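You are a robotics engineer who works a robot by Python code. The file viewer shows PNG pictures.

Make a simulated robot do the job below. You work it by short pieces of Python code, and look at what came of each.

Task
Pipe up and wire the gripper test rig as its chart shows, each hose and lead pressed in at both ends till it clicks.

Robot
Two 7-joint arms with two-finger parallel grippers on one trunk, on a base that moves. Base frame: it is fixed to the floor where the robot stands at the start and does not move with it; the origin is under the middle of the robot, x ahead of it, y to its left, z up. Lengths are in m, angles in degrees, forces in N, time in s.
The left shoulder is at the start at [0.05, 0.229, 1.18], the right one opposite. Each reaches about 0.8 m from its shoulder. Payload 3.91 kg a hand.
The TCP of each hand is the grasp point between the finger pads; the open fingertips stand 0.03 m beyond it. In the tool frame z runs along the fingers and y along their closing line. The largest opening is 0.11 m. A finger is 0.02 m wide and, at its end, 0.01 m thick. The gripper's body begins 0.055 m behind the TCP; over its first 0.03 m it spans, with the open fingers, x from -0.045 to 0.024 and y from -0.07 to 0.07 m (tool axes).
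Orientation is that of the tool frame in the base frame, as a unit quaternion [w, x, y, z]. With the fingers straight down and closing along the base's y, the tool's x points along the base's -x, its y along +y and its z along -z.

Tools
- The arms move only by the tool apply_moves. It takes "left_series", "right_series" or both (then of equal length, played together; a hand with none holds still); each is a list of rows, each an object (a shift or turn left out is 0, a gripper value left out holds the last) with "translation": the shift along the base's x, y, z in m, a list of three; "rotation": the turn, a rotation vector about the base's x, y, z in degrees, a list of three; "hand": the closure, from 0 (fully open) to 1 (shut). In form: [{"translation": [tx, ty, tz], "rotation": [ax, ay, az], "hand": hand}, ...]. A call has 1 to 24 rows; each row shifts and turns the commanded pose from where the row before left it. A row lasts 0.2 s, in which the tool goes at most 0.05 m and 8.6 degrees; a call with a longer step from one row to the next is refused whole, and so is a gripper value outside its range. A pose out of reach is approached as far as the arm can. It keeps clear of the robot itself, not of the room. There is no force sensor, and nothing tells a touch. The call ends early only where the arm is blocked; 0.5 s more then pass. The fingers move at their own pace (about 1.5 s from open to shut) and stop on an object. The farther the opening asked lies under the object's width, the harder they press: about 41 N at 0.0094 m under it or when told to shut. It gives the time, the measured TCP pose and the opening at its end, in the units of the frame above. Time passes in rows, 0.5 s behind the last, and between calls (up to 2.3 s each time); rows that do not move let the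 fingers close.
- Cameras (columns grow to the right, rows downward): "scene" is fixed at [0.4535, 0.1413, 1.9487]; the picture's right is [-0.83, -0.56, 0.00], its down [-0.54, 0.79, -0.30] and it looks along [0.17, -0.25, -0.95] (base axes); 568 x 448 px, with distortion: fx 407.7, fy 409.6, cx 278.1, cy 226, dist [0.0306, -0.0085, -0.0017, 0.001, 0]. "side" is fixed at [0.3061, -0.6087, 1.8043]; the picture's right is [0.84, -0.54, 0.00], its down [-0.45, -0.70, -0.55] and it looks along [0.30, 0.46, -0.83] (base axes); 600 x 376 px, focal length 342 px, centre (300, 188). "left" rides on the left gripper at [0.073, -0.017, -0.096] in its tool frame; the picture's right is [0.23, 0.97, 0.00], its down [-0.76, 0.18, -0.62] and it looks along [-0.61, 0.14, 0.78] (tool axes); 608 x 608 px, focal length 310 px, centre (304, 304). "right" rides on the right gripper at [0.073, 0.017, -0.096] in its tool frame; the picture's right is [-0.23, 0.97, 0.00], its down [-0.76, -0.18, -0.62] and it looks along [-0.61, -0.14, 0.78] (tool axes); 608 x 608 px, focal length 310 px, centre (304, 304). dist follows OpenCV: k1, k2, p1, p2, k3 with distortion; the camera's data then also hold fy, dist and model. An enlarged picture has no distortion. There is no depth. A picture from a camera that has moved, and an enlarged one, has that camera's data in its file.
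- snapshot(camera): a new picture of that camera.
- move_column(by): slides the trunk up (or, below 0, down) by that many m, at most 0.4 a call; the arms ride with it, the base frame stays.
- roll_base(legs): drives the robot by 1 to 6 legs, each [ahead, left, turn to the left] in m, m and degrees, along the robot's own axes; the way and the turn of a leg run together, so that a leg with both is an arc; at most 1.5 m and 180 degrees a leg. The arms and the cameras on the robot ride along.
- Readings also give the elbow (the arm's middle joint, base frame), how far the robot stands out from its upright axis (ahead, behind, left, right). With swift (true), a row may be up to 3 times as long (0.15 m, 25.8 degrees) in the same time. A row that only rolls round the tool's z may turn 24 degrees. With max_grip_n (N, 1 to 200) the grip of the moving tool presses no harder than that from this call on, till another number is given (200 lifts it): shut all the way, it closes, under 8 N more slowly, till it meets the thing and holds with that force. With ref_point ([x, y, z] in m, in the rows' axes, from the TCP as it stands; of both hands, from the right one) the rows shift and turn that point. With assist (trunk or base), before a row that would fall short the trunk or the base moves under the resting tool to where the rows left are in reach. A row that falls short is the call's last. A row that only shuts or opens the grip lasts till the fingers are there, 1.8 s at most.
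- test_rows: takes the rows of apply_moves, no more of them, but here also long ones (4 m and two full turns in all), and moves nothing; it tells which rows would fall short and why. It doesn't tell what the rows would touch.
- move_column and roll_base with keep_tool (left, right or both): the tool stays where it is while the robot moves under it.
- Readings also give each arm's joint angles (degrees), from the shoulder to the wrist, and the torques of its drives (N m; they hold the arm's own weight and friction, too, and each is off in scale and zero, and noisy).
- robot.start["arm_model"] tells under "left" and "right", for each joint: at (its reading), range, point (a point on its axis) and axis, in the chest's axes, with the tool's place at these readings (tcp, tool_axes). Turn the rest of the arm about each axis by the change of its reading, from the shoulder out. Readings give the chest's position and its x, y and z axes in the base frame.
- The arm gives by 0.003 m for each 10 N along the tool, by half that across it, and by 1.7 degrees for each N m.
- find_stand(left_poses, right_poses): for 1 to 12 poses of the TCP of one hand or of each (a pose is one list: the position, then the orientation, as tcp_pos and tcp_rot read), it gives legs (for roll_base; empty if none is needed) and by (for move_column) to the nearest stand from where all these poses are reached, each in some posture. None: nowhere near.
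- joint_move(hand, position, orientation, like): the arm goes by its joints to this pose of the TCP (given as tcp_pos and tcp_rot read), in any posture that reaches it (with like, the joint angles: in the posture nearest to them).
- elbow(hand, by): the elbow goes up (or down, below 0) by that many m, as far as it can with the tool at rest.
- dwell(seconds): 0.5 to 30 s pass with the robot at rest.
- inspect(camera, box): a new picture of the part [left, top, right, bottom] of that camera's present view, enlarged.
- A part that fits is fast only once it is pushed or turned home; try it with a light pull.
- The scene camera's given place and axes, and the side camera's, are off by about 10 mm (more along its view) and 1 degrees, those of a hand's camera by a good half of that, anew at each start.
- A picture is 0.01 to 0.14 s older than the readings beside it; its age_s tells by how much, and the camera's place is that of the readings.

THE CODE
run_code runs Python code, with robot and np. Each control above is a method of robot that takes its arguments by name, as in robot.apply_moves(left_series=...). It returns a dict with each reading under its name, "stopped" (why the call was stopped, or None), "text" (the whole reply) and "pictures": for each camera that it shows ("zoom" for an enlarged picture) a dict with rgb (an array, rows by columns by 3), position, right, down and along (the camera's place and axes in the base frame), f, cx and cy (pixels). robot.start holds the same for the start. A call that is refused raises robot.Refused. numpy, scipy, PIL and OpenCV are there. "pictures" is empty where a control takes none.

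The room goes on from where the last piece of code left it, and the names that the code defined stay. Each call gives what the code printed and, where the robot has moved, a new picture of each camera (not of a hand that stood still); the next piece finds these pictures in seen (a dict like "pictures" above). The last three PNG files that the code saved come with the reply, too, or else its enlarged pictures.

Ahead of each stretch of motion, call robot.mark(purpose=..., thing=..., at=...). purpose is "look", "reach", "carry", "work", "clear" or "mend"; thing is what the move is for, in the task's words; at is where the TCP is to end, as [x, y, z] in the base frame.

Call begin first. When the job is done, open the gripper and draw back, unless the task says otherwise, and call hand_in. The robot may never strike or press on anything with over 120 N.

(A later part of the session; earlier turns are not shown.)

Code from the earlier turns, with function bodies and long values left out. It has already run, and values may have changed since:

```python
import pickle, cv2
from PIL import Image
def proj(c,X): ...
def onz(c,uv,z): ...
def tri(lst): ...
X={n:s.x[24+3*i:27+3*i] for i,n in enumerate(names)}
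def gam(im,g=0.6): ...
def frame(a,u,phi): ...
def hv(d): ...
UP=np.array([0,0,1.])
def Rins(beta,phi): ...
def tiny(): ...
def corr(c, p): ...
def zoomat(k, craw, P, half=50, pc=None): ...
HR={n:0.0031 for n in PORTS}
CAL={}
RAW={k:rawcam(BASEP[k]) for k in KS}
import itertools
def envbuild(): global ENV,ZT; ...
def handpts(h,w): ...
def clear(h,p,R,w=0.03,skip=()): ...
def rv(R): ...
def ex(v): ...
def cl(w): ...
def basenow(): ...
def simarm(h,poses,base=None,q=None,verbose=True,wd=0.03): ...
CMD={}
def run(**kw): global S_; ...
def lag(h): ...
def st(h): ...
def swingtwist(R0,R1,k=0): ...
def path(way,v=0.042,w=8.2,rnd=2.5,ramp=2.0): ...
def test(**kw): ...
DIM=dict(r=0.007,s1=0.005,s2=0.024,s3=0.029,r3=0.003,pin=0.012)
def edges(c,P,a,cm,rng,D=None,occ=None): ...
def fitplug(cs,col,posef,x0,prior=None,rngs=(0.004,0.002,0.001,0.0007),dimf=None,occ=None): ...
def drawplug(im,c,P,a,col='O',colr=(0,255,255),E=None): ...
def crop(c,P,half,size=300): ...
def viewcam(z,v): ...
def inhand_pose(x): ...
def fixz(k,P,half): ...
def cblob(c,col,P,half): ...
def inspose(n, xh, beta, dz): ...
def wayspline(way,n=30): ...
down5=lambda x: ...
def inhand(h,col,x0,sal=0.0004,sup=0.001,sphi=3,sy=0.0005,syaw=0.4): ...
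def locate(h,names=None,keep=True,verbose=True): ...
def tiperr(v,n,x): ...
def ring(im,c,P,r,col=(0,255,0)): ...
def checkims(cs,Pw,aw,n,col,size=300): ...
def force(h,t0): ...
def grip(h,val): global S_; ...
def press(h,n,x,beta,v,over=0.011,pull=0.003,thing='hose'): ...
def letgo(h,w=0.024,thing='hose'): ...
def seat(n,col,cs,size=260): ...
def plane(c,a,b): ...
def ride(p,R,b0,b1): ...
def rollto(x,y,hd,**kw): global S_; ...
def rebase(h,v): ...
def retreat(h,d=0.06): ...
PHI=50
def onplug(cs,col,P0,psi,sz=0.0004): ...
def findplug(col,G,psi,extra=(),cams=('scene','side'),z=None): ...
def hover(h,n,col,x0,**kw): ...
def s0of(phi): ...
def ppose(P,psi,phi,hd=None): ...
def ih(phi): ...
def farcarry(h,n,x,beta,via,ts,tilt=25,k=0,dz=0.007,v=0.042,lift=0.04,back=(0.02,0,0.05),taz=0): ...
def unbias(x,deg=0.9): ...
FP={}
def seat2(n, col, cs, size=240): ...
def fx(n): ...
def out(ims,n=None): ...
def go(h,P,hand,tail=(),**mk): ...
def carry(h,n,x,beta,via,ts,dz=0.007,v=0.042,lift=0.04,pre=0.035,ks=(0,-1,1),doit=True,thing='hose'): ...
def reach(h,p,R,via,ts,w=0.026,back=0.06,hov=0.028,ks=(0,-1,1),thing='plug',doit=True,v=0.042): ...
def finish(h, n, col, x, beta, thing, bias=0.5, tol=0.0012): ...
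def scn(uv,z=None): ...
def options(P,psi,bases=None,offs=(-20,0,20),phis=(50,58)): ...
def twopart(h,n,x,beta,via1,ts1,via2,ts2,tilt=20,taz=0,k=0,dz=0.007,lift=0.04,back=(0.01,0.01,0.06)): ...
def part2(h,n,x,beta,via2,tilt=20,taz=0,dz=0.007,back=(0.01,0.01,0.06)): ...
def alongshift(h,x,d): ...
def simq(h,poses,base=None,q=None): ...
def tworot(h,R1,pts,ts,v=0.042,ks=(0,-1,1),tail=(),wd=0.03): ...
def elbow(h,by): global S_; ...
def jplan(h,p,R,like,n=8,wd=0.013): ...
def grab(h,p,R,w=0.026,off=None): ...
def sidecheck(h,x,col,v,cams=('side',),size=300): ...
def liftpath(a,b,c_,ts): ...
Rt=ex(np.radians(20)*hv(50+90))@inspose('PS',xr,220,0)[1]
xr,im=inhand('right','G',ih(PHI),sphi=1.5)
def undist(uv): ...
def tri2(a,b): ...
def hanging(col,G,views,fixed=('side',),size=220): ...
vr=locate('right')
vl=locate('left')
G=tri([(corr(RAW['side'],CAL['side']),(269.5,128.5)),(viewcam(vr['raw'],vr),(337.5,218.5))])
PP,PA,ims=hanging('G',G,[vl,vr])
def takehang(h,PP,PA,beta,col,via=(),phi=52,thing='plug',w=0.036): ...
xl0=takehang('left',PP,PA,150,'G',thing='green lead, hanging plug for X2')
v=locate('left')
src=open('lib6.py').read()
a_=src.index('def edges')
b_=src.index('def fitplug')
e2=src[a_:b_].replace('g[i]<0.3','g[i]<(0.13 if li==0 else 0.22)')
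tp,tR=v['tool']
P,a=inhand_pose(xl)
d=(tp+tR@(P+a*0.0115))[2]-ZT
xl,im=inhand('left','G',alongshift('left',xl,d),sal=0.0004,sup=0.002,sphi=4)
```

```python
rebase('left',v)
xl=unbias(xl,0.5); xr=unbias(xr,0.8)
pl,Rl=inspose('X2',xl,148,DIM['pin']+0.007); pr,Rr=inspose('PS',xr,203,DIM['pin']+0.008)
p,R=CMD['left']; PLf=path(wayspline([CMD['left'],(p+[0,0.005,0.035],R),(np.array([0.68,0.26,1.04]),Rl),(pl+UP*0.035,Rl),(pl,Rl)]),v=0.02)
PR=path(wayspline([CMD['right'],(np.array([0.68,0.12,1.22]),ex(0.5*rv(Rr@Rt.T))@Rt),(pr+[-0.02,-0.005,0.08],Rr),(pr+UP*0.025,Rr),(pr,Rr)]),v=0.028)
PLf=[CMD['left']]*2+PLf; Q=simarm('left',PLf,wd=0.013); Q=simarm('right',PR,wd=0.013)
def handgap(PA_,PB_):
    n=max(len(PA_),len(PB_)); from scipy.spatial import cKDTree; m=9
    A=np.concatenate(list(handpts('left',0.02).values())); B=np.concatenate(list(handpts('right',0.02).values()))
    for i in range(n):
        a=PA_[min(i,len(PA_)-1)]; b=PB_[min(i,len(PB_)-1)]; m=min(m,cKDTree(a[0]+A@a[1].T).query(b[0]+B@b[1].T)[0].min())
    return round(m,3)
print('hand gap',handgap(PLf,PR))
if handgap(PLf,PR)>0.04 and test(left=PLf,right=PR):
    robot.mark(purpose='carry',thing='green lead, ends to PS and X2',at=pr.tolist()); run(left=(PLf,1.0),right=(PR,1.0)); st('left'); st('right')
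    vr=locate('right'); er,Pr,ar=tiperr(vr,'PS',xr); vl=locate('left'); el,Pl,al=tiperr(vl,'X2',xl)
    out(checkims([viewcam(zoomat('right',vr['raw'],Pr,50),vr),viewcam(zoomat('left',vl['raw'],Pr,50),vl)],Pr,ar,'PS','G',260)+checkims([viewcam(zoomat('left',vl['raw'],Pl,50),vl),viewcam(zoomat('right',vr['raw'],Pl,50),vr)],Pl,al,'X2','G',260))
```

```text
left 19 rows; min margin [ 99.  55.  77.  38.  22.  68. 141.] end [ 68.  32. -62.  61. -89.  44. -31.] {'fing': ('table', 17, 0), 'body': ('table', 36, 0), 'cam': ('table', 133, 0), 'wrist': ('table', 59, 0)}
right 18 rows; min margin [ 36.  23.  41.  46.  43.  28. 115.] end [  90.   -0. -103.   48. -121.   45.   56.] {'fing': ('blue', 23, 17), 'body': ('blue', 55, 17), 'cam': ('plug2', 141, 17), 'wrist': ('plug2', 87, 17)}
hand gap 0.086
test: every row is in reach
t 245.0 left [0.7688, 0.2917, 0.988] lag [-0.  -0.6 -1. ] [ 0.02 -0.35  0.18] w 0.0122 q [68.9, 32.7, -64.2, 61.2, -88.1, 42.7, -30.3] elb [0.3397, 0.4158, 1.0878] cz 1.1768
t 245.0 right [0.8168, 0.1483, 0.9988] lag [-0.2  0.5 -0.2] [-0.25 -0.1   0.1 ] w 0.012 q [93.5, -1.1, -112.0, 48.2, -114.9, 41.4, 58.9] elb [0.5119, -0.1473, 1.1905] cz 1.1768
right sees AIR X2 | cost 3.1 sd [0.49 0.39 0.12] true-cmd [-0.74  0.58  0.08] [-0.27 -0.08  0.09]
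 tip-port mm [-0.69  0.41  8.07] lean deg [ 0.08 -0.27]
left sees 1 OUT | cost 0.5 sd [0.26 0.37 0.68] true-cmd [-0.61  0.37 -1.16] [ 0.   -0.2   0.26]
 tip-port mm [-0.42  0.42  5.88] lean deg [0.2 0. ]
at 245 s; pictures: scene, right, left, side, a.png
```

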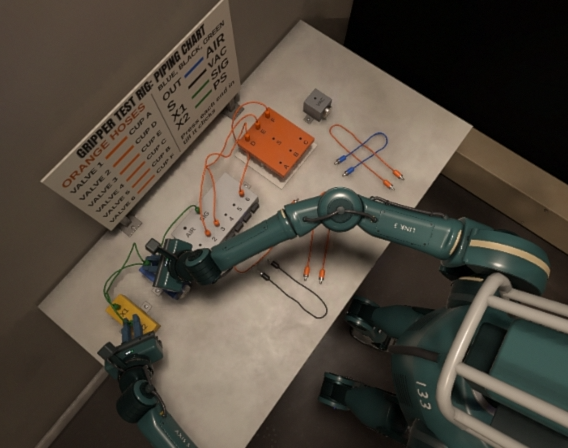

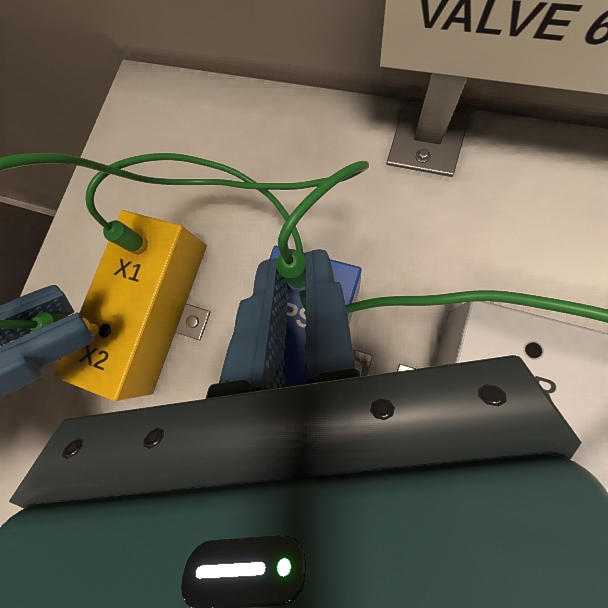

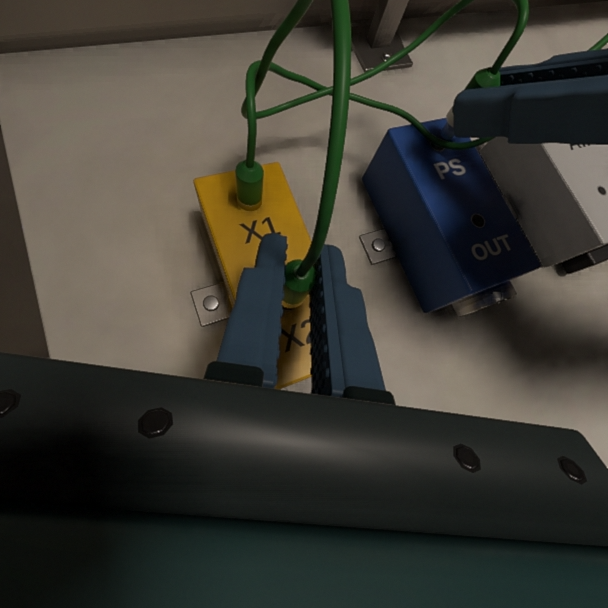

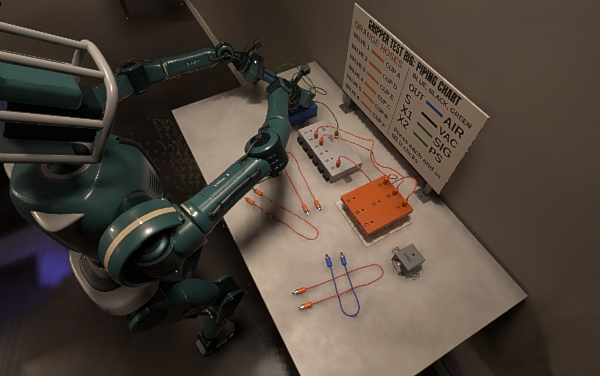

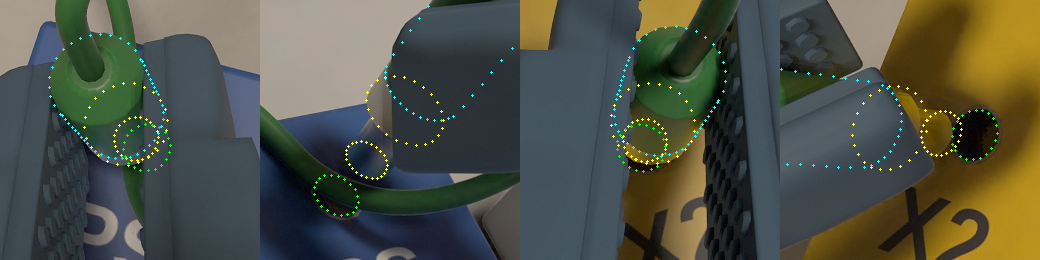

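```python
G=X['PS']+UP*0.008
A=crop(viewcam(zoomat('left',vl['raw'],G,70),vl),G,0.05,420); Bc=crop(viewcam(zoomat('right',vr['raw'],G,110),vr),G,0.05,420); C_=crop(fixz('scene',G,47),G,0.05,420)
ims=[]
for k in (A,Bc,C_):
    im=gam(k['rgb'],0.6).copy(); ring(im,k,X['PS'],HR['PS'],(255,0,0)); ims.append(im)
out(ims)
```

```text
at 245 s; pictures: a.png
```

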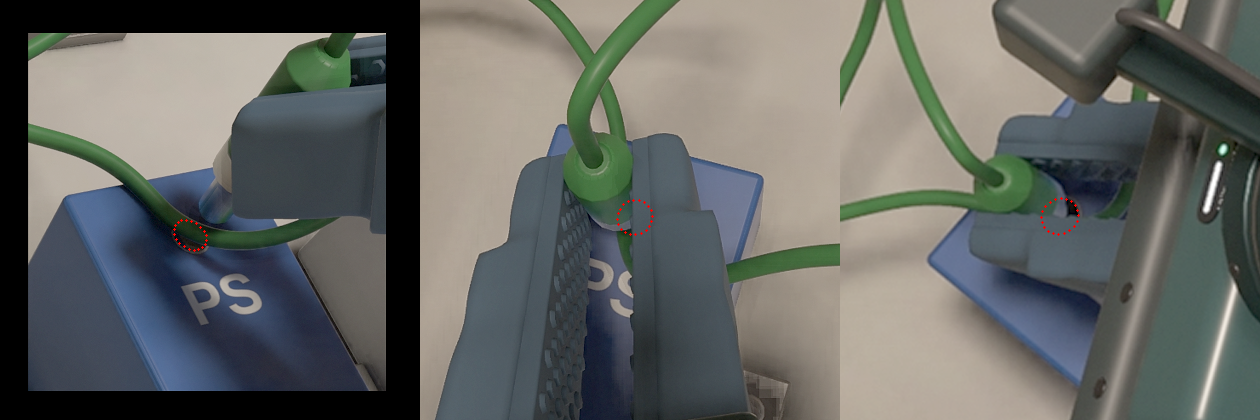

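```python
z0=X['PS'][2]
for z in (0.002,0.005): print(z,[np.round((onz(A,uv,z0+z)-X['PS'])[:2]*1e3).tolist() for uv in ((125,175),(160,212),(190,233),(230,240),(270,238),(310,228))])
for z in (0.002,0.005): print('right',z,[np.round((onz(Bc,uv,z0+z)-X['PS'])[:2]*1e3).tolist() for uv in ((198,125),(203,238),(210,265),(312,270))])
print('scene',[np.round((onz(C_,(275,203),z0+z)-X['PS'])[:2]*1e3).tolist() for z in (0.002,0.005)])
print('box corners',[np.round((onz(Bc,uv,z0)-X['PS'])[:2]*1e3).tolist() for uv in ((138,124),(342,175))]); tiny()
```

```text
0.002 [[19.0, 10.0], [7.0, 7.0], [-1.0, 2.0], [-5.0, -8.0], [-8.0, -19.0], [-8.0, -32.0]]
0.005 [[17.0, 13.0], [5.0, 10.0], [-3.0, 5.0], [-7.0, -4.0], [-10.0, -15.0], [-10.0, -28.0]]
right 0.002 [[22.0, 10.0], [-6.0, 1.0], [-12.0, -2.0], [-8.0, -26.0]]
right 0.005 [[21.0, 9.0], [-6.0, 1.0], [-12.0, -3.0], [-8.0, -27.0]]
scene [[-10.0, -10.0], [-11.0, -10.0]]
box corners [[20.0, 26.0], [17.0, -28.0]]
at 245 s; pictures: t.png
```

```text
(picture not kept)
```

```python
ok=press('left','X2',xl,148,vl,over=0.012,thing='green lead')
if ok: letgo('left',thing='green lead at X2')
vr=locate('right'); er,Pr,ar=tiperr(vr,'PS',xr); p,R=CMD['right']; p0=p-er
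W=[CMD['right']]+[(p0+np.array(d)/1e3,R) for d in ((-5,5,11),(-14,13,9),(-14,13,1.2),(0,0,1.0),(16,-14,1.0),(27,-23,0.5))]
P=path(W,v=0.007,rnd=1); Q=simarm('right',P,wd=0.013)
go('right',P,1.0,purpose='mend',thing='first green lead, off the PS socket',at=W[-1][0].tolist())
vl=locate('left'); out([gam(crop(viewcam(zoomat('left',vl['raw'],G,70),vl),G,0.05,360)['rgb'],0.6)])
```

```text
tip-port mm [-0.42  0.42  5.88] lean deg [0.2 0. ]
pressed F [-1.6 -0.7 17.4] give [ 0.  -1.   9.4] ['OUT'] tip-port mm [  0.61  -1.4  -12.97] lean deg [ 0.2 -0. ]
pulled  F [ 7.5 -0.6 -5.5] give [ 0.1 -0.6 -3.8] tip-port mm [  0.61  -1.12 -12.63] lean deg [ 0.09 -0.09]
HOLDS
right sees AIR | cost 2.3 sd [0.72 0.44 0.88] true-cmd [-0.35 -0.23 -0.97] [-0.32 -0.08 -0.  ]
 tip-port mm [-0.29 -0.47  7.01] lean deg [ 0.08 -0.32]
right 14 rows; min margin [ 78.  21.  38.  39.  40.  70. 112.] end [  87.    0.  -99.   41. -120.   42.   47.] {'fing': ('blue', 17, 5), 'body': ('blue', 49, 6), 'cam': ('chart', 117, 13), 'wrist': ('plug2', 64, 12)}
test: every row is in reach
t 252.3 right [0.8451, 0.1248, 0.9931] lag [ 0.9 -0.5  0.6] [-0.3  -0.11 -0.05] w 0.012 q [91.1, -0.2, -110.3, 41.9, -111.4, 38.5, 50.4] elb [0.5139, -0.1479, 1.1763] cz 1.1775
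left sees AIR PS OUT | cost 2.6 sd [0.23 0.29 0.46] true-cmd [-1.12 -0.45 -0.81] [-0.08 -0.25 -0.  ]
at 252 s; pictures: scene, right, left, side, a.png
```

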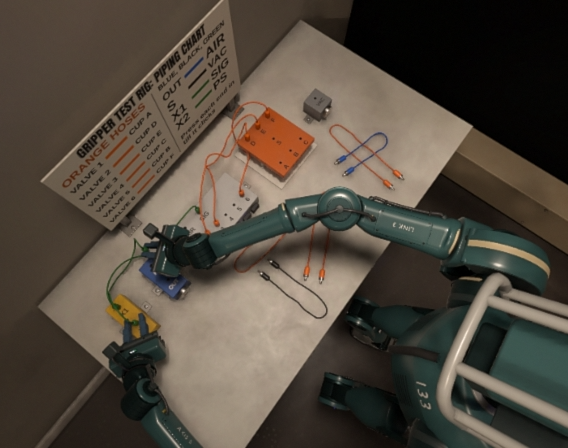

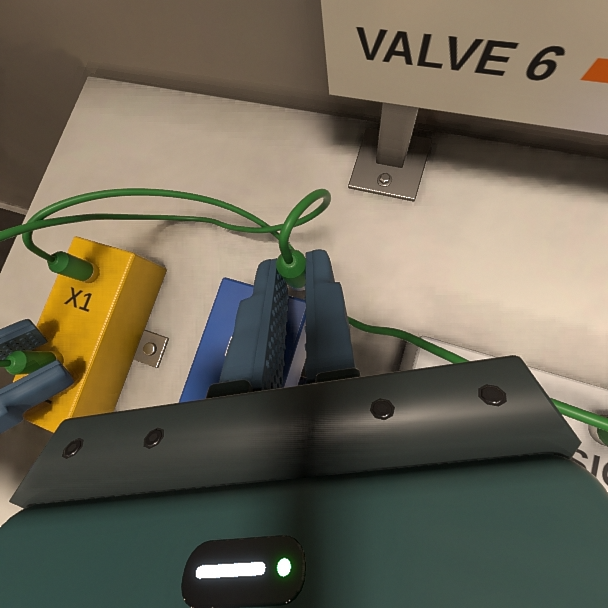

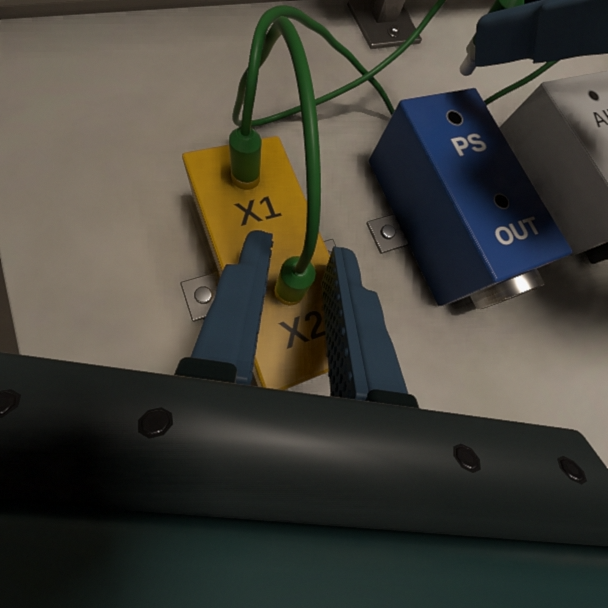

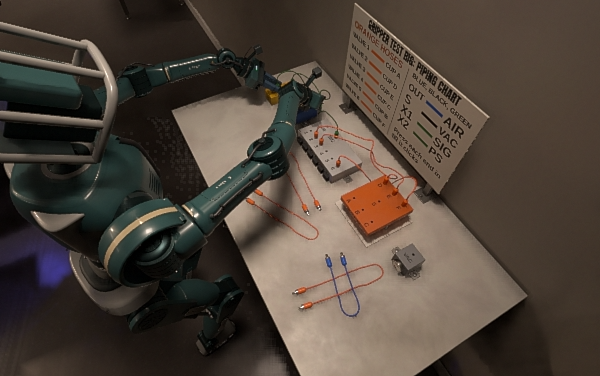

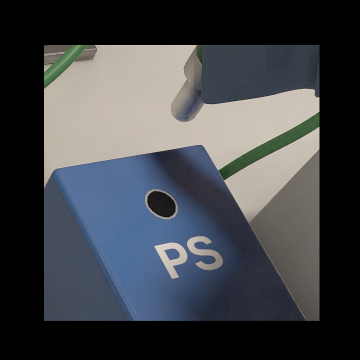

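```python
P=path([CMD['right'],(p0+[0.02,-0.017,0.007],R),(p0+[0,0,0.006],R)],v=0.012,rnd=1)
go('right',P,1.0,purpose='carry',thing='green lead to PS',at=p0.tolist())
vr=locate('right'); er,Pr,ar=tiperr(vr,'PS',xr); ims=checkims([viewcam(zoomat('left',vl['raw'],Pr,50),vl)],Pr,ar,'PS','G',300)
if np.abs(er[:2]).max()<0.002:
    ok=press('right','PS',xr,203,vr,over=0.012,thing='green lead')
    if ok: letgo('right',thing='green lead at PS')
out(ims)
```

```text
test: every row is in reach
t 254.0 right [0.8157, 0.1484, 0.9979] lag [-1.5  0.1 -0.1] [-0.41 -0.13 -0.1 ] w 0.012 q [93.1, -1.0, -111.4, 48.0, -115.5, 41.7, 58.7] elb [0.5152, -0.1449, 1.1843] cz 1.1775
right sees AIR | cost 0.1 sd [0.62 0.4  0.76] true-cmd [-0.61 -0.64 -0.52] [-0.28 -0.05  0.03]
 tip-port mm [-0.29 -0.37  6.44] lean deg [ 0.05 -0.28]
 tip-port mm [-0.29 -0.37  6.44] lean deg [ 0.05 -0.28]
pressed F [ 1.4  0.5 14. ] give [-0.1 -0.7 11.1] ['AIR'] tip-port mm [  0.43  -0.2  -11.96] lean deg [-0.08 -0.44]
pulled  F [-0.5 -1.4 -5.4] give [ 0.1 -0.5 -3.2] tip-port mm [  0.56  -0.16 -11.77] lean deg [-0.21 -0.53]
HOLDS
at 258 s; pictures: scene, right, side, a.png
```

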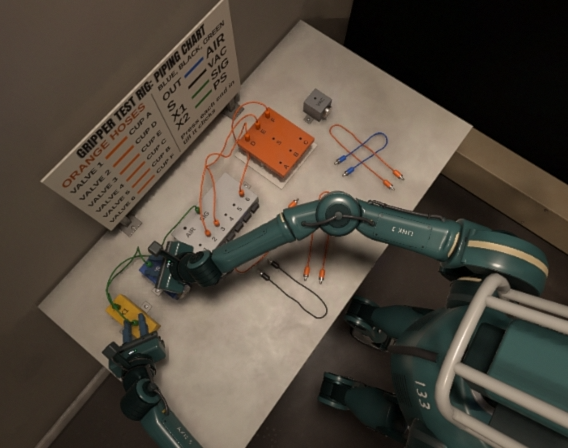

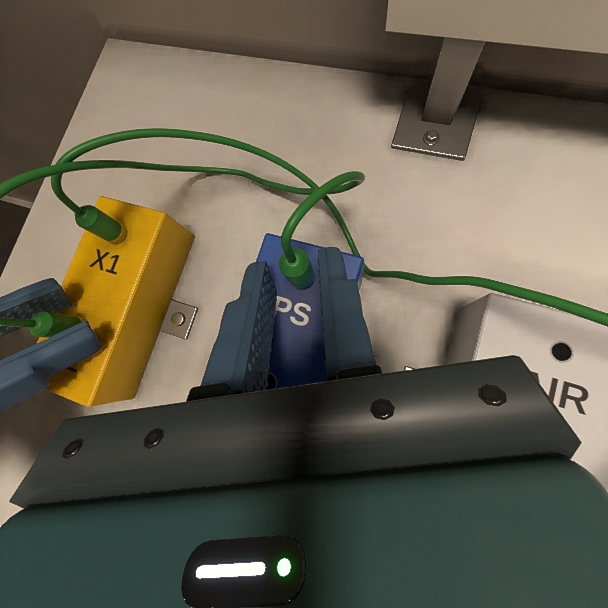

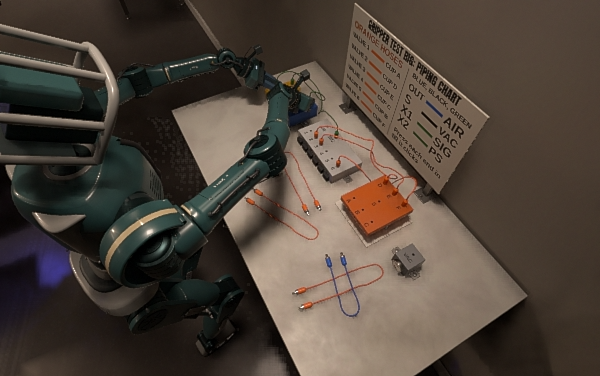

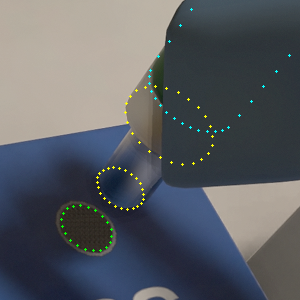

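```python
FP['Ba']=findplug('B',FP['Ba'][0],FP['Ba'][1]); pg,Rg=ppose(*FP['Ba'][:2],PHI); print(clear('right',pg,Rg,0.026))
PR=reach('right',pg,Rg,[[0.66,0.0,1.12],[0.60,-0.25,1.07]],[0.3,0.8],doit=False,back=0.07)
PLf=path(wayspline(retreat('left',0.07)+[(np.array([0.58,0.32,1.07]),Rins(150,52))]),v=0.025); Q=simarm('left',PLf); print(handgap(PLf,PR))
if test(left=PLf,right=PR+[(pg,Rg)]):
    robot.mark(purpose='reach',thing='blue hose, first plug',at=pg.tolist()); run(left=(PLf,cl(0.036)),right=(PR,cl(0.026))); st('left'); st('right')
    out(seat2('PS','G',fx('PS'))+seat2('X2','G',fx('X2')))
```

```text
B [ 0.6105 -0.3656  0.9048] heading 70.0 [35, 41] 1.4
{'fing': ('table', 1), 'body': ('table', 57), 'cam': ('table', 37), 'wrist': ('table', 80)}
tau 146 score 24 right 25 rows; min margin [39. 23. 24. 21. 40. 47. 49.] end [  93.   95. -111.   93.  -50.   57.  102.] {'fing': ('table', 1, 24), 'body': ('blue', 42, 0), 'cam': ('table', 37, 24), 'wrist': ('plug2', 79, 0)}
elbow low [ 0.2615 -0.5408  1.1554]
left 11 rows; min margin [ 98.  56.  80.  32.  72.  67. 140.] end [ 68.  69. -61. 112. -92.  48.  -2.] {'fing': ('plugX2', 2, 1), 'body': ('yellow', 54, 0), 'cam': ('plugX2', 107, 0), 'wrist': ('table', 97, 0)}
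0.093
test: every row is in reach
t 263.3 left [0.5799, 0.3186, 1.0682] lag [-0.1 -1.4 -1.8] [ 0.08 -0.36  0.04] w 0.0364 q [66.8, 69.2, -61.0, 112.0, -93.3, 47.4, -2.3] elb [0.1801, 0.5171, 1.1361] cz 1.1779
t 263.3 right [0.6021, -0.3945, 0.9542] lag [ 2.  -0.2 -2. ] [ 0.06 -0.33  0.41] w 0.026 q [91.9, 96.0, -105.5, 93.9, -51.2, 60.5, 104.2] elb [0.2707, -0.5409, 1.1704] cz 1.1779
seat PS [ 0.83  0.29 -0.44] [46, 59] 1.39
seat X2 [ 0.7   0.45 -0.68] [38, 59] 2.67
at 263 s; pictures: scene, right, left, side, a.png
```

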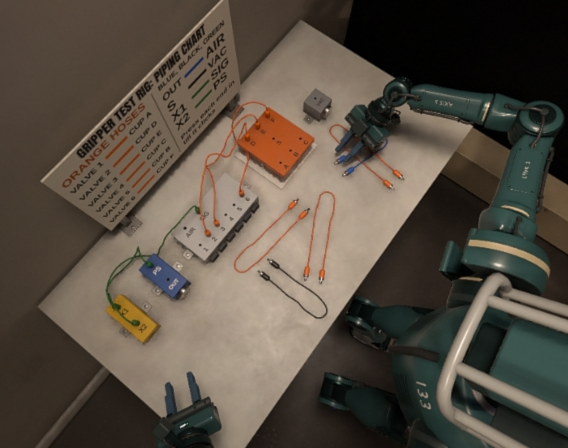

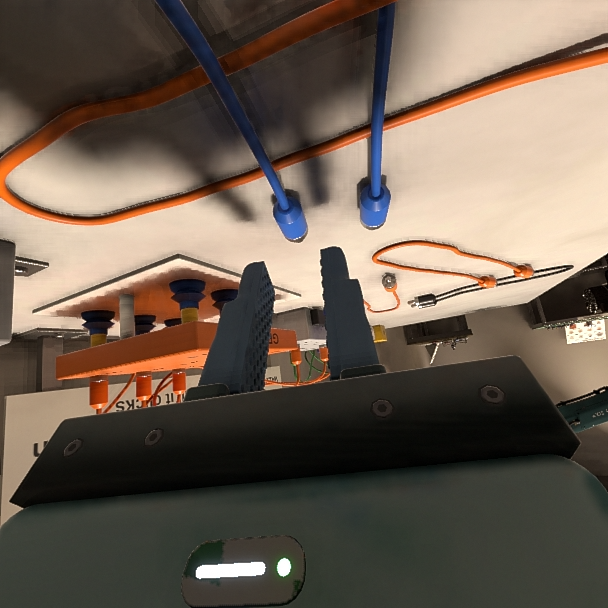

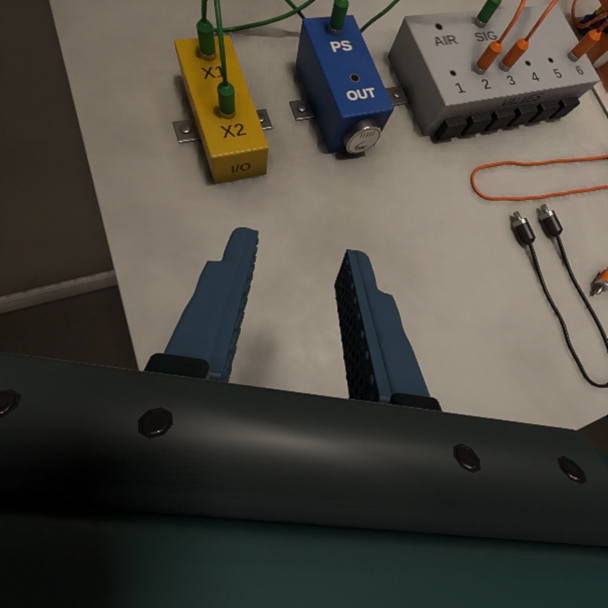

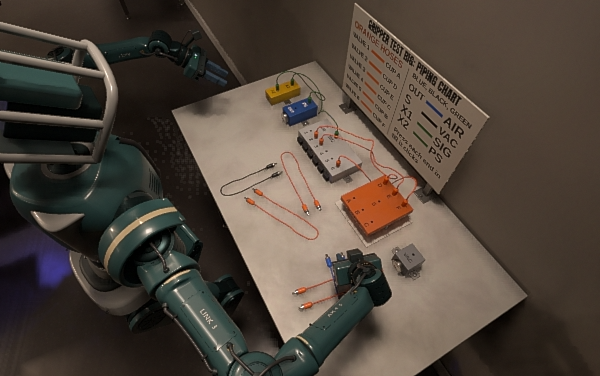

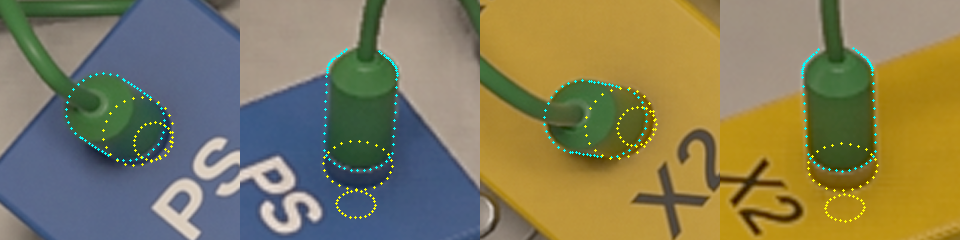

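```python
grab('right',pg,Rg); xr=ih(PHI); p,R=CMD['right']
P=path(wayspline([CMD['right'],(p+[0.004,0.012,0.022],R),(p+[0.02,0.10,0.04],R),(p+[0.015,0.19,0.075],R)]),v=0.025); Q=simarm('right',P,wd=0.013)
go('right',P,1.0,purpose='carry',thing='blue hose, out from under the orange one',at=P[-1][0].tolist())
xr,im=inhand('right','B',ih(PHI),sphi=1.5); G=np.array([0.58,-0.38,0.905]); out([im,gam(crop(fixz('side',G,80),G,0.17,340)['rgb'],0.8)])
```

```text
right sees  | cost 0.0 sd [0.9 0.9 0.9] true-cmd [-0.06  1.74 -0.17] [ 0.16 -0.28  0.49]
t 264.9 right [0.5988, -0.3949, 0.9296] lag [-1.3 -0.6  1.4] [ 0.01 -0.19  0.28] w 0.0122 q [89.2, 94.8, -108.0, 92.6, -48.9, 56.6, 100.4] elb [0.275, -0.5416, 1.172] cz 1.1779
right 11 rows; min margin [57. 52. 24. 30. 96. 58. 27.] end [ 107.   80. -115.  114.  -68.   47.  145.] {'fing': ('table', 6, 0), 'body': ('plate', 52, 5), 'cam': ('table', 43, 0), 'wrist': ('table', 86, 0)}
test: every row is in reach
t 267.5 right [0.615, -0.2043, 1.0053] lag [-0.1 -0.   2.1] [ 0.01 -0.19  0.28] w 0.0121 q [91.7, 80.9, -97.1, 113.7, -71.0, 49.5, 146.1] elb [0.348, -0.5159, 1.1766] cz 1.1779
inhand phi 46.2 yaw 0.1  tip shift mm along 0.02 up -1.13 y -0.04 [21] 0.51
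at 268 s; pictures: scene, right, side, a.png
```

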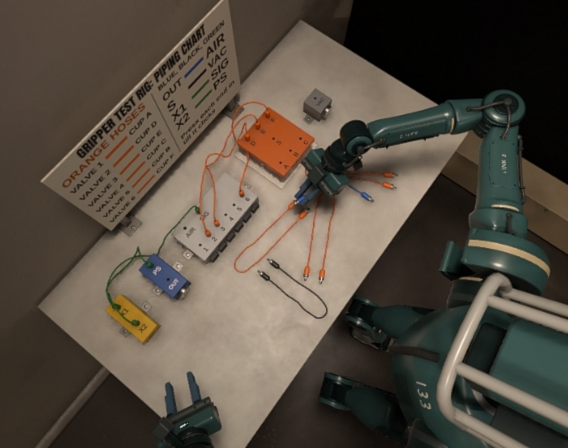

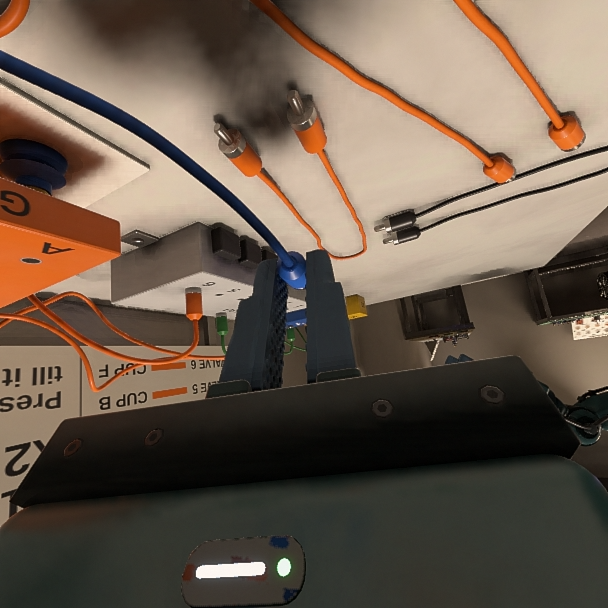

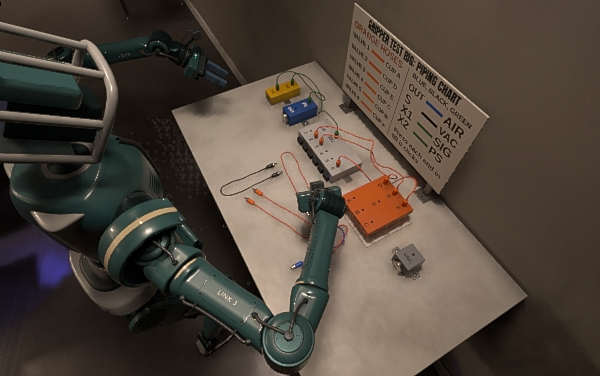

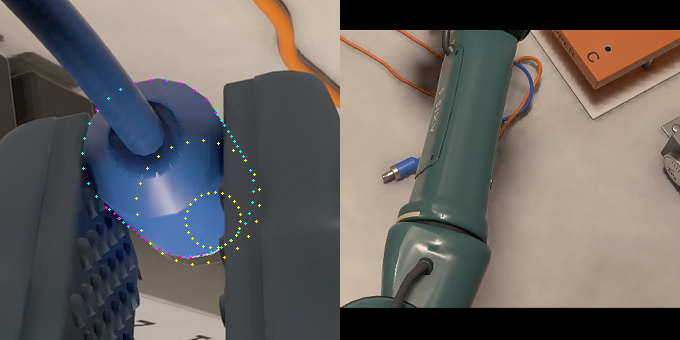

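```python
G=np.array([0.57,-0.35,0.905]); a=fixz('scene',G,62); G2_=np.array([0.63,-0.33,0.91]); b=fixz('side',G2_,50)
out([gam(a['rgb'],0.7),gam(crop(b,G2_,0.06,447)['rgb'],0.7)])
```

```text
at 268 s; pictures: a.png
```

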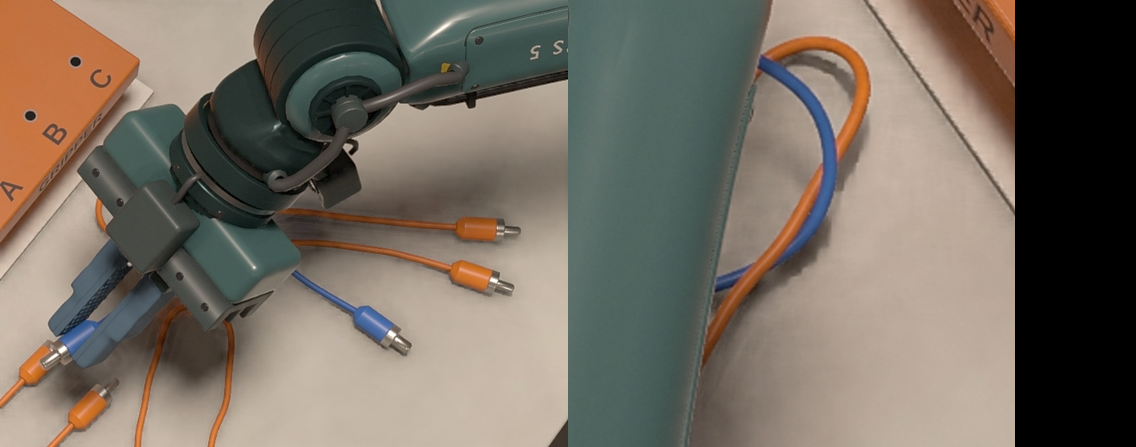

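```python
p,R=CMD['right']; Rtop=ex(np.radians(20)*hv(0+90))@inspose('AIR',xr,195,0)[1]
for k in (-1,0):
  f=swingtwist(R,Rtop,k)
  if abs(f.tau)>300: continue
  for W in ([(0.65,-0.30,1.10),(0.65,-0.39,1.20),(0.62,-0.41,1.33)],[(0.66,-0.29,1.10),(0.68,-0.37,1.20),(0.63,-0.39,1.33)]):
    P=path(wayspline([CMD['right']]+[(np.array(a),f(t)) for a,t in zip(W,(0.3,0.65,1))]),v=0.03); P2=path([P[-1],(np.array([0.6,0.08,1.3]),Rtop)]); Q,E,j=simq('right',P+P2)
    print(k,round(f.tau),len(P),j,None if Q is None else np.round(Q[[4,8,12,len(P)-1,-1]]).astype(int).tolist())
```

```text
0 -130 19 0 [[105, 83, -96, 103, -68, 68, 112], [128, 83, -108, 95, -69, 82, 77], [135, 80, -103, 86, -73, 95, 46], [150, 70, -105, 77, -77, 108, 9], [136, 12, -100, 76, -68, 84, 62]]
0 -130 19 0 [[101, 81, -92, 102, -69, 68, 112], [113, 79, -93, 91, -70, 82, 78], [121, 75, -90, 82, -76, 94, 46], [149, 68, -105, 77, -76, 106, 11], [136, 12, -100, 76, -68, 84, 62]]
at 268 s; pictures: none, as the robot has not moved
```

```python
f=swingtwist(R,Rtop,0); W=[(0.66,-0.29,1.10),(0.665,-0.38,1.20),(0.62,-0.41,1.32)]
P=path(wayspline([CMD['right']]+[(np.array(a),f(t)) for a,t in zip(W,(0.3,0.65,1))]),v=0.025)
go('right',P,1.0,purpose='carry',thing='blue hose, lifted off the orange one',at=list(W[-1]))
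G=np.array([0.58,-0.38,0.95]); out([gam(fixz('scene',G,70)['rgb'],0.8)[:376],gam(fixz('side',G,80)['rgb'],0.8)])
```

```text
test: every row is in reach
t 271.6 right [0.619, -0.4115, 1.3213] lag [-1.  -1.5  1.3] [0.04 0.09 0.16] w 0.0121 q [130.9, 71.6, -78.9, 78.1, -84.6, 114.1, 9.7] elb [0.3612, -0.4981, 1.2565] cz 1.1761
at 272 s; pictures: scene, right, side, a.png
```

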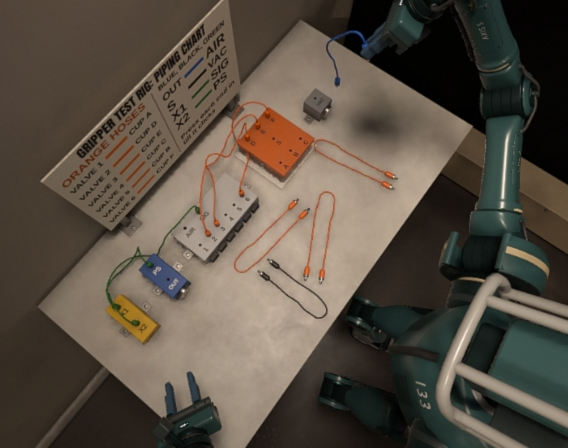

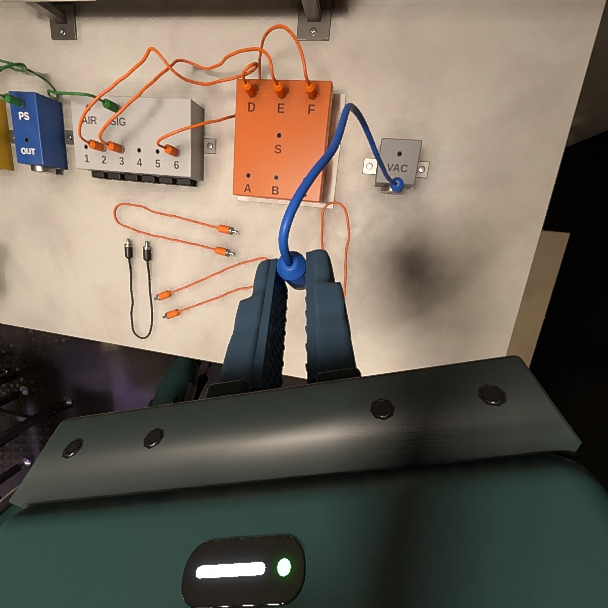

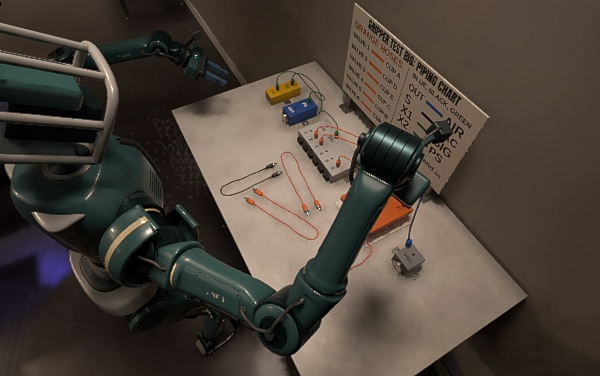

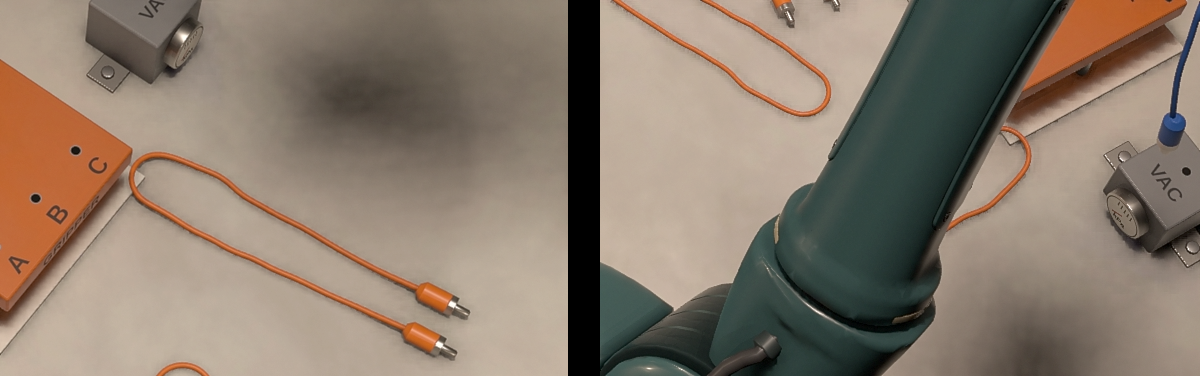

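```python
H=tri2((337.5,82),(409.5,243.5)); dH=H-CMD['right'][0]; print(H,dH)
xr,im=inhand('right','B',ih(PHI),sphi=2); vr=locate('right'); rebase('right',vr)
ims=[im]+sidecheck('right',xr,'B',vr,cams=('scene',),size=340)
END=np.array([0.645-dH[0],0.15-dH[1],ZT+0.027-dH[2]]); END[:2]=np.clip(END[:2],[0.53,0.08],[0.62,0.18]); print(END)
P2=path(wayspline([CMD['right'],(np.array([0.56,-0.2,1.29]),Rtop),(END+UP*0.035,Rtop)]),v=0.034,ramp=5); print(len(P2))
P3=path([P2[-1],(END-UP*0.001,Rtop)],v=0.008); Q=simarm('right',P2+P3,wd=0.013); print(handgap([CMD['left']],P2+P3))
go('right',P2,1.0,P3,purpose='carry',thing='blue hose to AIR',at=END.tolist()); run(right=(P3,1.0)); S_=robot.dwell(seconds=3); out(ims)
```

```text
[ 0.7037 -0.4681  1.0745] [ 0.0837 -0.0581 -0.2455]
inhand phi 45.7 yaw 0.6  tip shift mm along 0.12 up -1.56 y 0.33 [25] 0.88
right sees 1 4 5 OUT A B S VAC | cost 3.1 sd [0.35 0.76 0.46] true-cmd [ 0.8  -0.47  0.7 ] [0.11 0.   0.02]
scene px per mm along [0.7 5.6] tip px [178. 234.]
[0.5613 0.18   1.1706]
23
right 30 rows; min margin [21. 21. 46. 34. 82.  3. 91.] end [123.  -1. -99.  81. -81.  76.  81.] {'fing': ('table', 239, 29), 'body': ('table', 303, 29), 'cam': ('chart', 324, 0), 'wrist': ('table', 343, 29)}
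0.091
test: every row is in reach
t 281.0 right [0.5605, 0.1797, 1.2058] lag [-0.8 -0.3  0.2] [-0.28 -0.2   0.19] w 0.0121 q [119.7, -1.1, -88.9, 77.0, -86.3, 86.4, 78.3] elb [0.4765, -0.1539, 1.3301] cz 1.1767
at 286 s; pictures: scene, right, side, a.png
```

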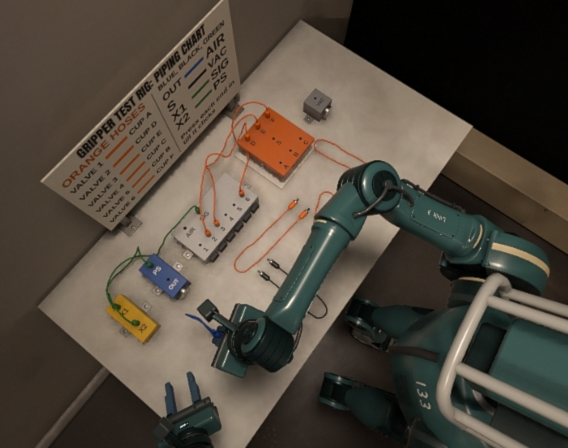

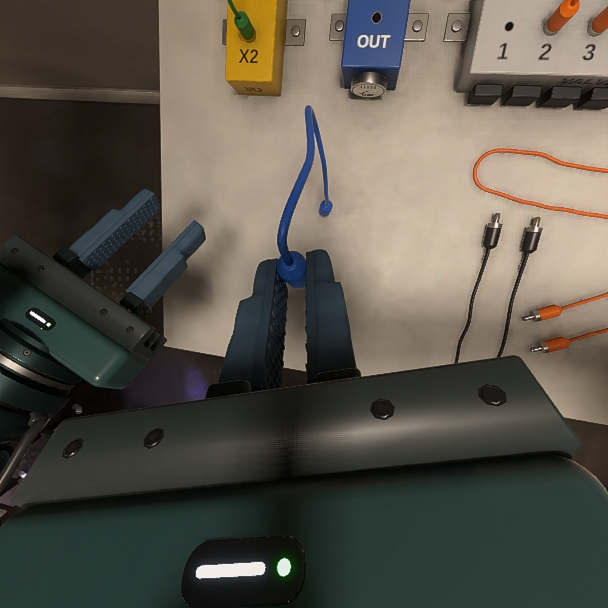

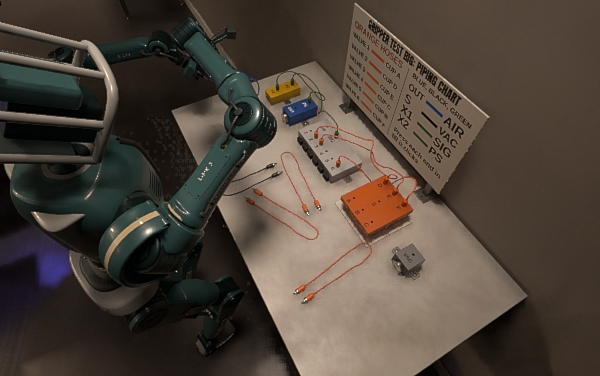

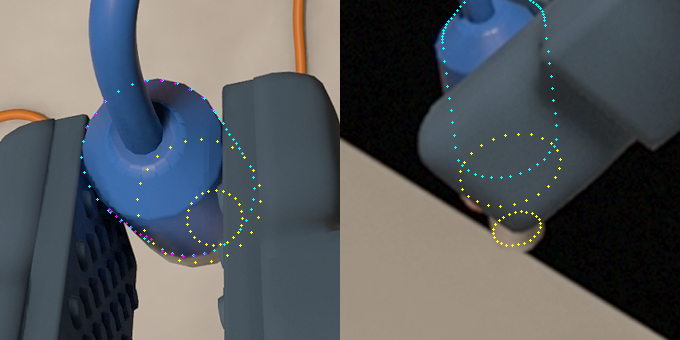

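```python
xr=alongshift('right',xr,0.0009)
vr=locate('right'); vl=locate('left'); G=onz(viewcam(vr['raw'],vr),(326,208),ZT+0.026); print(G)
PP,PA,ims=hanging('B',G,[vl,vr],fixed=(),size=300); out(ims)
```

```text
right sees 1 OUT | cost 0.6 sd [0.61 0.59 0.56] true-cmd [-0.98 -0.37 -0.05] [-0.28 -0.06  0.2 ]
left sees 4 5 AIR OUT | cost 0.7 sd [0.43 0.49 0.61] true-cmd [-0.68 -0.77 -2.07] [ 0.09 -0.27  0.11]
[0.6166 0.1989 0.9242]
[0.6174 0.2107 0.9007] [0.6151 0.206  0.866 ] [-0.1703  0.0125 -0.9853] [3, 7] 0.68
at 286 s; pictures: a.png
```

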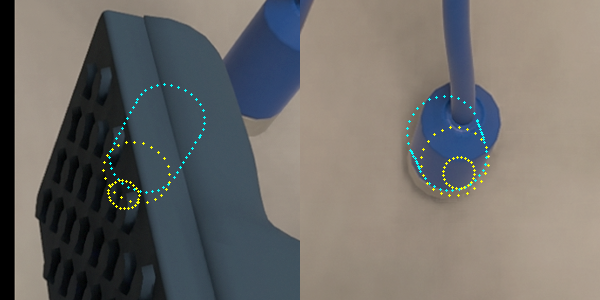

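```python
def maskfingers(c,h,v):
    tp,tR=v['tool']; w=S_[h+'_gripper_width']/2; m=np.zeros(c['rgb'].shape[:2],np.uint8)
    for s in (1,-1):
        for b in (((-0.0105,0.0105),(s*(w-0.001),s*(w+0.0105)),(0,0.0305)),((-0.011,0.011),(s*(w-0.001),s*(w+0.017)),(-0.04,0.008))):
            uv=proj(c,tp+np.array(list(itertools.product(*b)))@tR.T); cv2.fillConvexPoly(m,cv2.convexHull(np.round(uv).astype(np.int32)),1)
    return m
cs=[viewcam(zoomat(v['k'],v['raw'],G,50),v) for v in (vl,vr)]; mk=cv2.dilate(maskfingers(cs[0],'left',vl),np.ones((9,9),np.uint8))
def occ2(p,li):
    return False
e_old=edges
def edges(c,*a,**k):
    E=e_old(c,*a,**k)
    return [e for e in E if not (c is cs[0] and mk[int(np.clip(e[2][1],0,607)),int(np.clip(e[2][0],0,607))])]
x,ne,md,E=fitplug(cs,'B',down5,np.r_[G-UP*0.015+[-0.003,0,0],-0.02,0],prior=[0.01,0.01,0.003,0.03,0.03],rngs=(0.006,0.004,0.002,0.001,0.0007)); edges=e_old
PP,PA=down5(x); print(PP,PA,ne,md,(PP+PA*0.0115)[2]-ZT)
out([drawplug(gam(k['rgb'],0.8).copy(),k,PP,PA,'B') for k in [crop(c,PP-PA*0.01,0.03,260) for c in cs]])
```

```text
[0.6136 0.2025 0.9089] [-0.1986  0.2054 -0.9583] [43, 36] 1.1564091042938147 -0.00028678424540606873
at 286 s; pictures: a.png
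```

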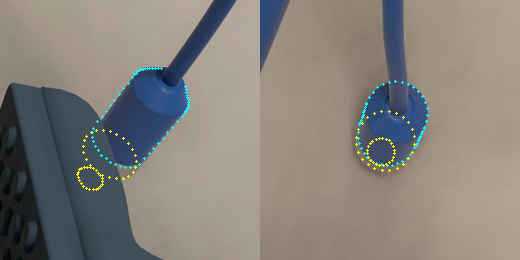

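```python
import inspect as _insp, glob, os
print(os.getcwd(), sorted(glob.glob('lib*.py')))
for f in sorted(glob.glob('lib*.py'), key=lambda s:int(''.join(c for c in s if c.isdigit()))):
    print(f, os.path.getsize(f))
st()
```

```text
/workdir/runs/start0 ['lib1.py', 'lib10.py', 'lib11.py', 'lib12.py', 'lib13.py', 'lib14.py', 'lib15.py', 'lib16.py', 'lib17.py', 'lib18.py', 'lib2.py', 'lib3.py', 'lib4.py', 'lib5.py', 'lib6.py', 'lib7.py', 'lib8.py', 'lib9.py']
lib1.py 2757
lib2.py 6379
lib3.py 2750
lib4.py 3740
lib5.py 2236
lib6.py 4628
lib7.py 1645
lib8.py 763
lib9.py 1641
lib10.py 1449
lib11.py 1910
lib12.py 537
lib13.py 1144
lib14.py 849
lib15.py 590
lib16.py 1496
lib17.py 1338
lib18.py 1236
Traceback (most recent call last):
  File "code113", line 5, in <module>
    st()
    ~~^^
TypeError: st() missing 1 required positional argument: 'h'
at 286 s; pictures: none, as the robot has not moved
```

```python
st('left'); st('right'); print(basenow())
for k in ('scene','side','left'):
    p=robot.snapshot(camera=k)['pictures'][k]; im=Image.fromarray(p['rgb']); im.resize((im.width*2,im.height*2) if k!='left' else im.size,Image.LANCZOS).save(k+'.png')
```

```text
t 285.8 left [0.5799, 0.3186, 1.0682] lag [-0.1 -1.4 -1.8] [ 0.08 -0.36  0.04] w 0.0364 q [66.3, 69.0, -60.3, 112.0, -93.4, 47.8, -2.3] elb [0.181, 0.5168, 1.1324] cz 1.1767
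t 285.8 right [0.5603, 0.1803, 1.1692] lag [-1.   0.3 -0.4] [-0.33  0.01  0.32] w 0.0121 q [116.8, -0.3, -91.3, 81.2, -89.0, 83.4, 81.6] elb [0.483, -0.1547, 1.3158] cz 1.1767
(np.float64(0.1206), np.float64(-0.0205), 11.9, np.float64(1.1767))
at 286 s; pictures: scene.png, side.png, left.png
```

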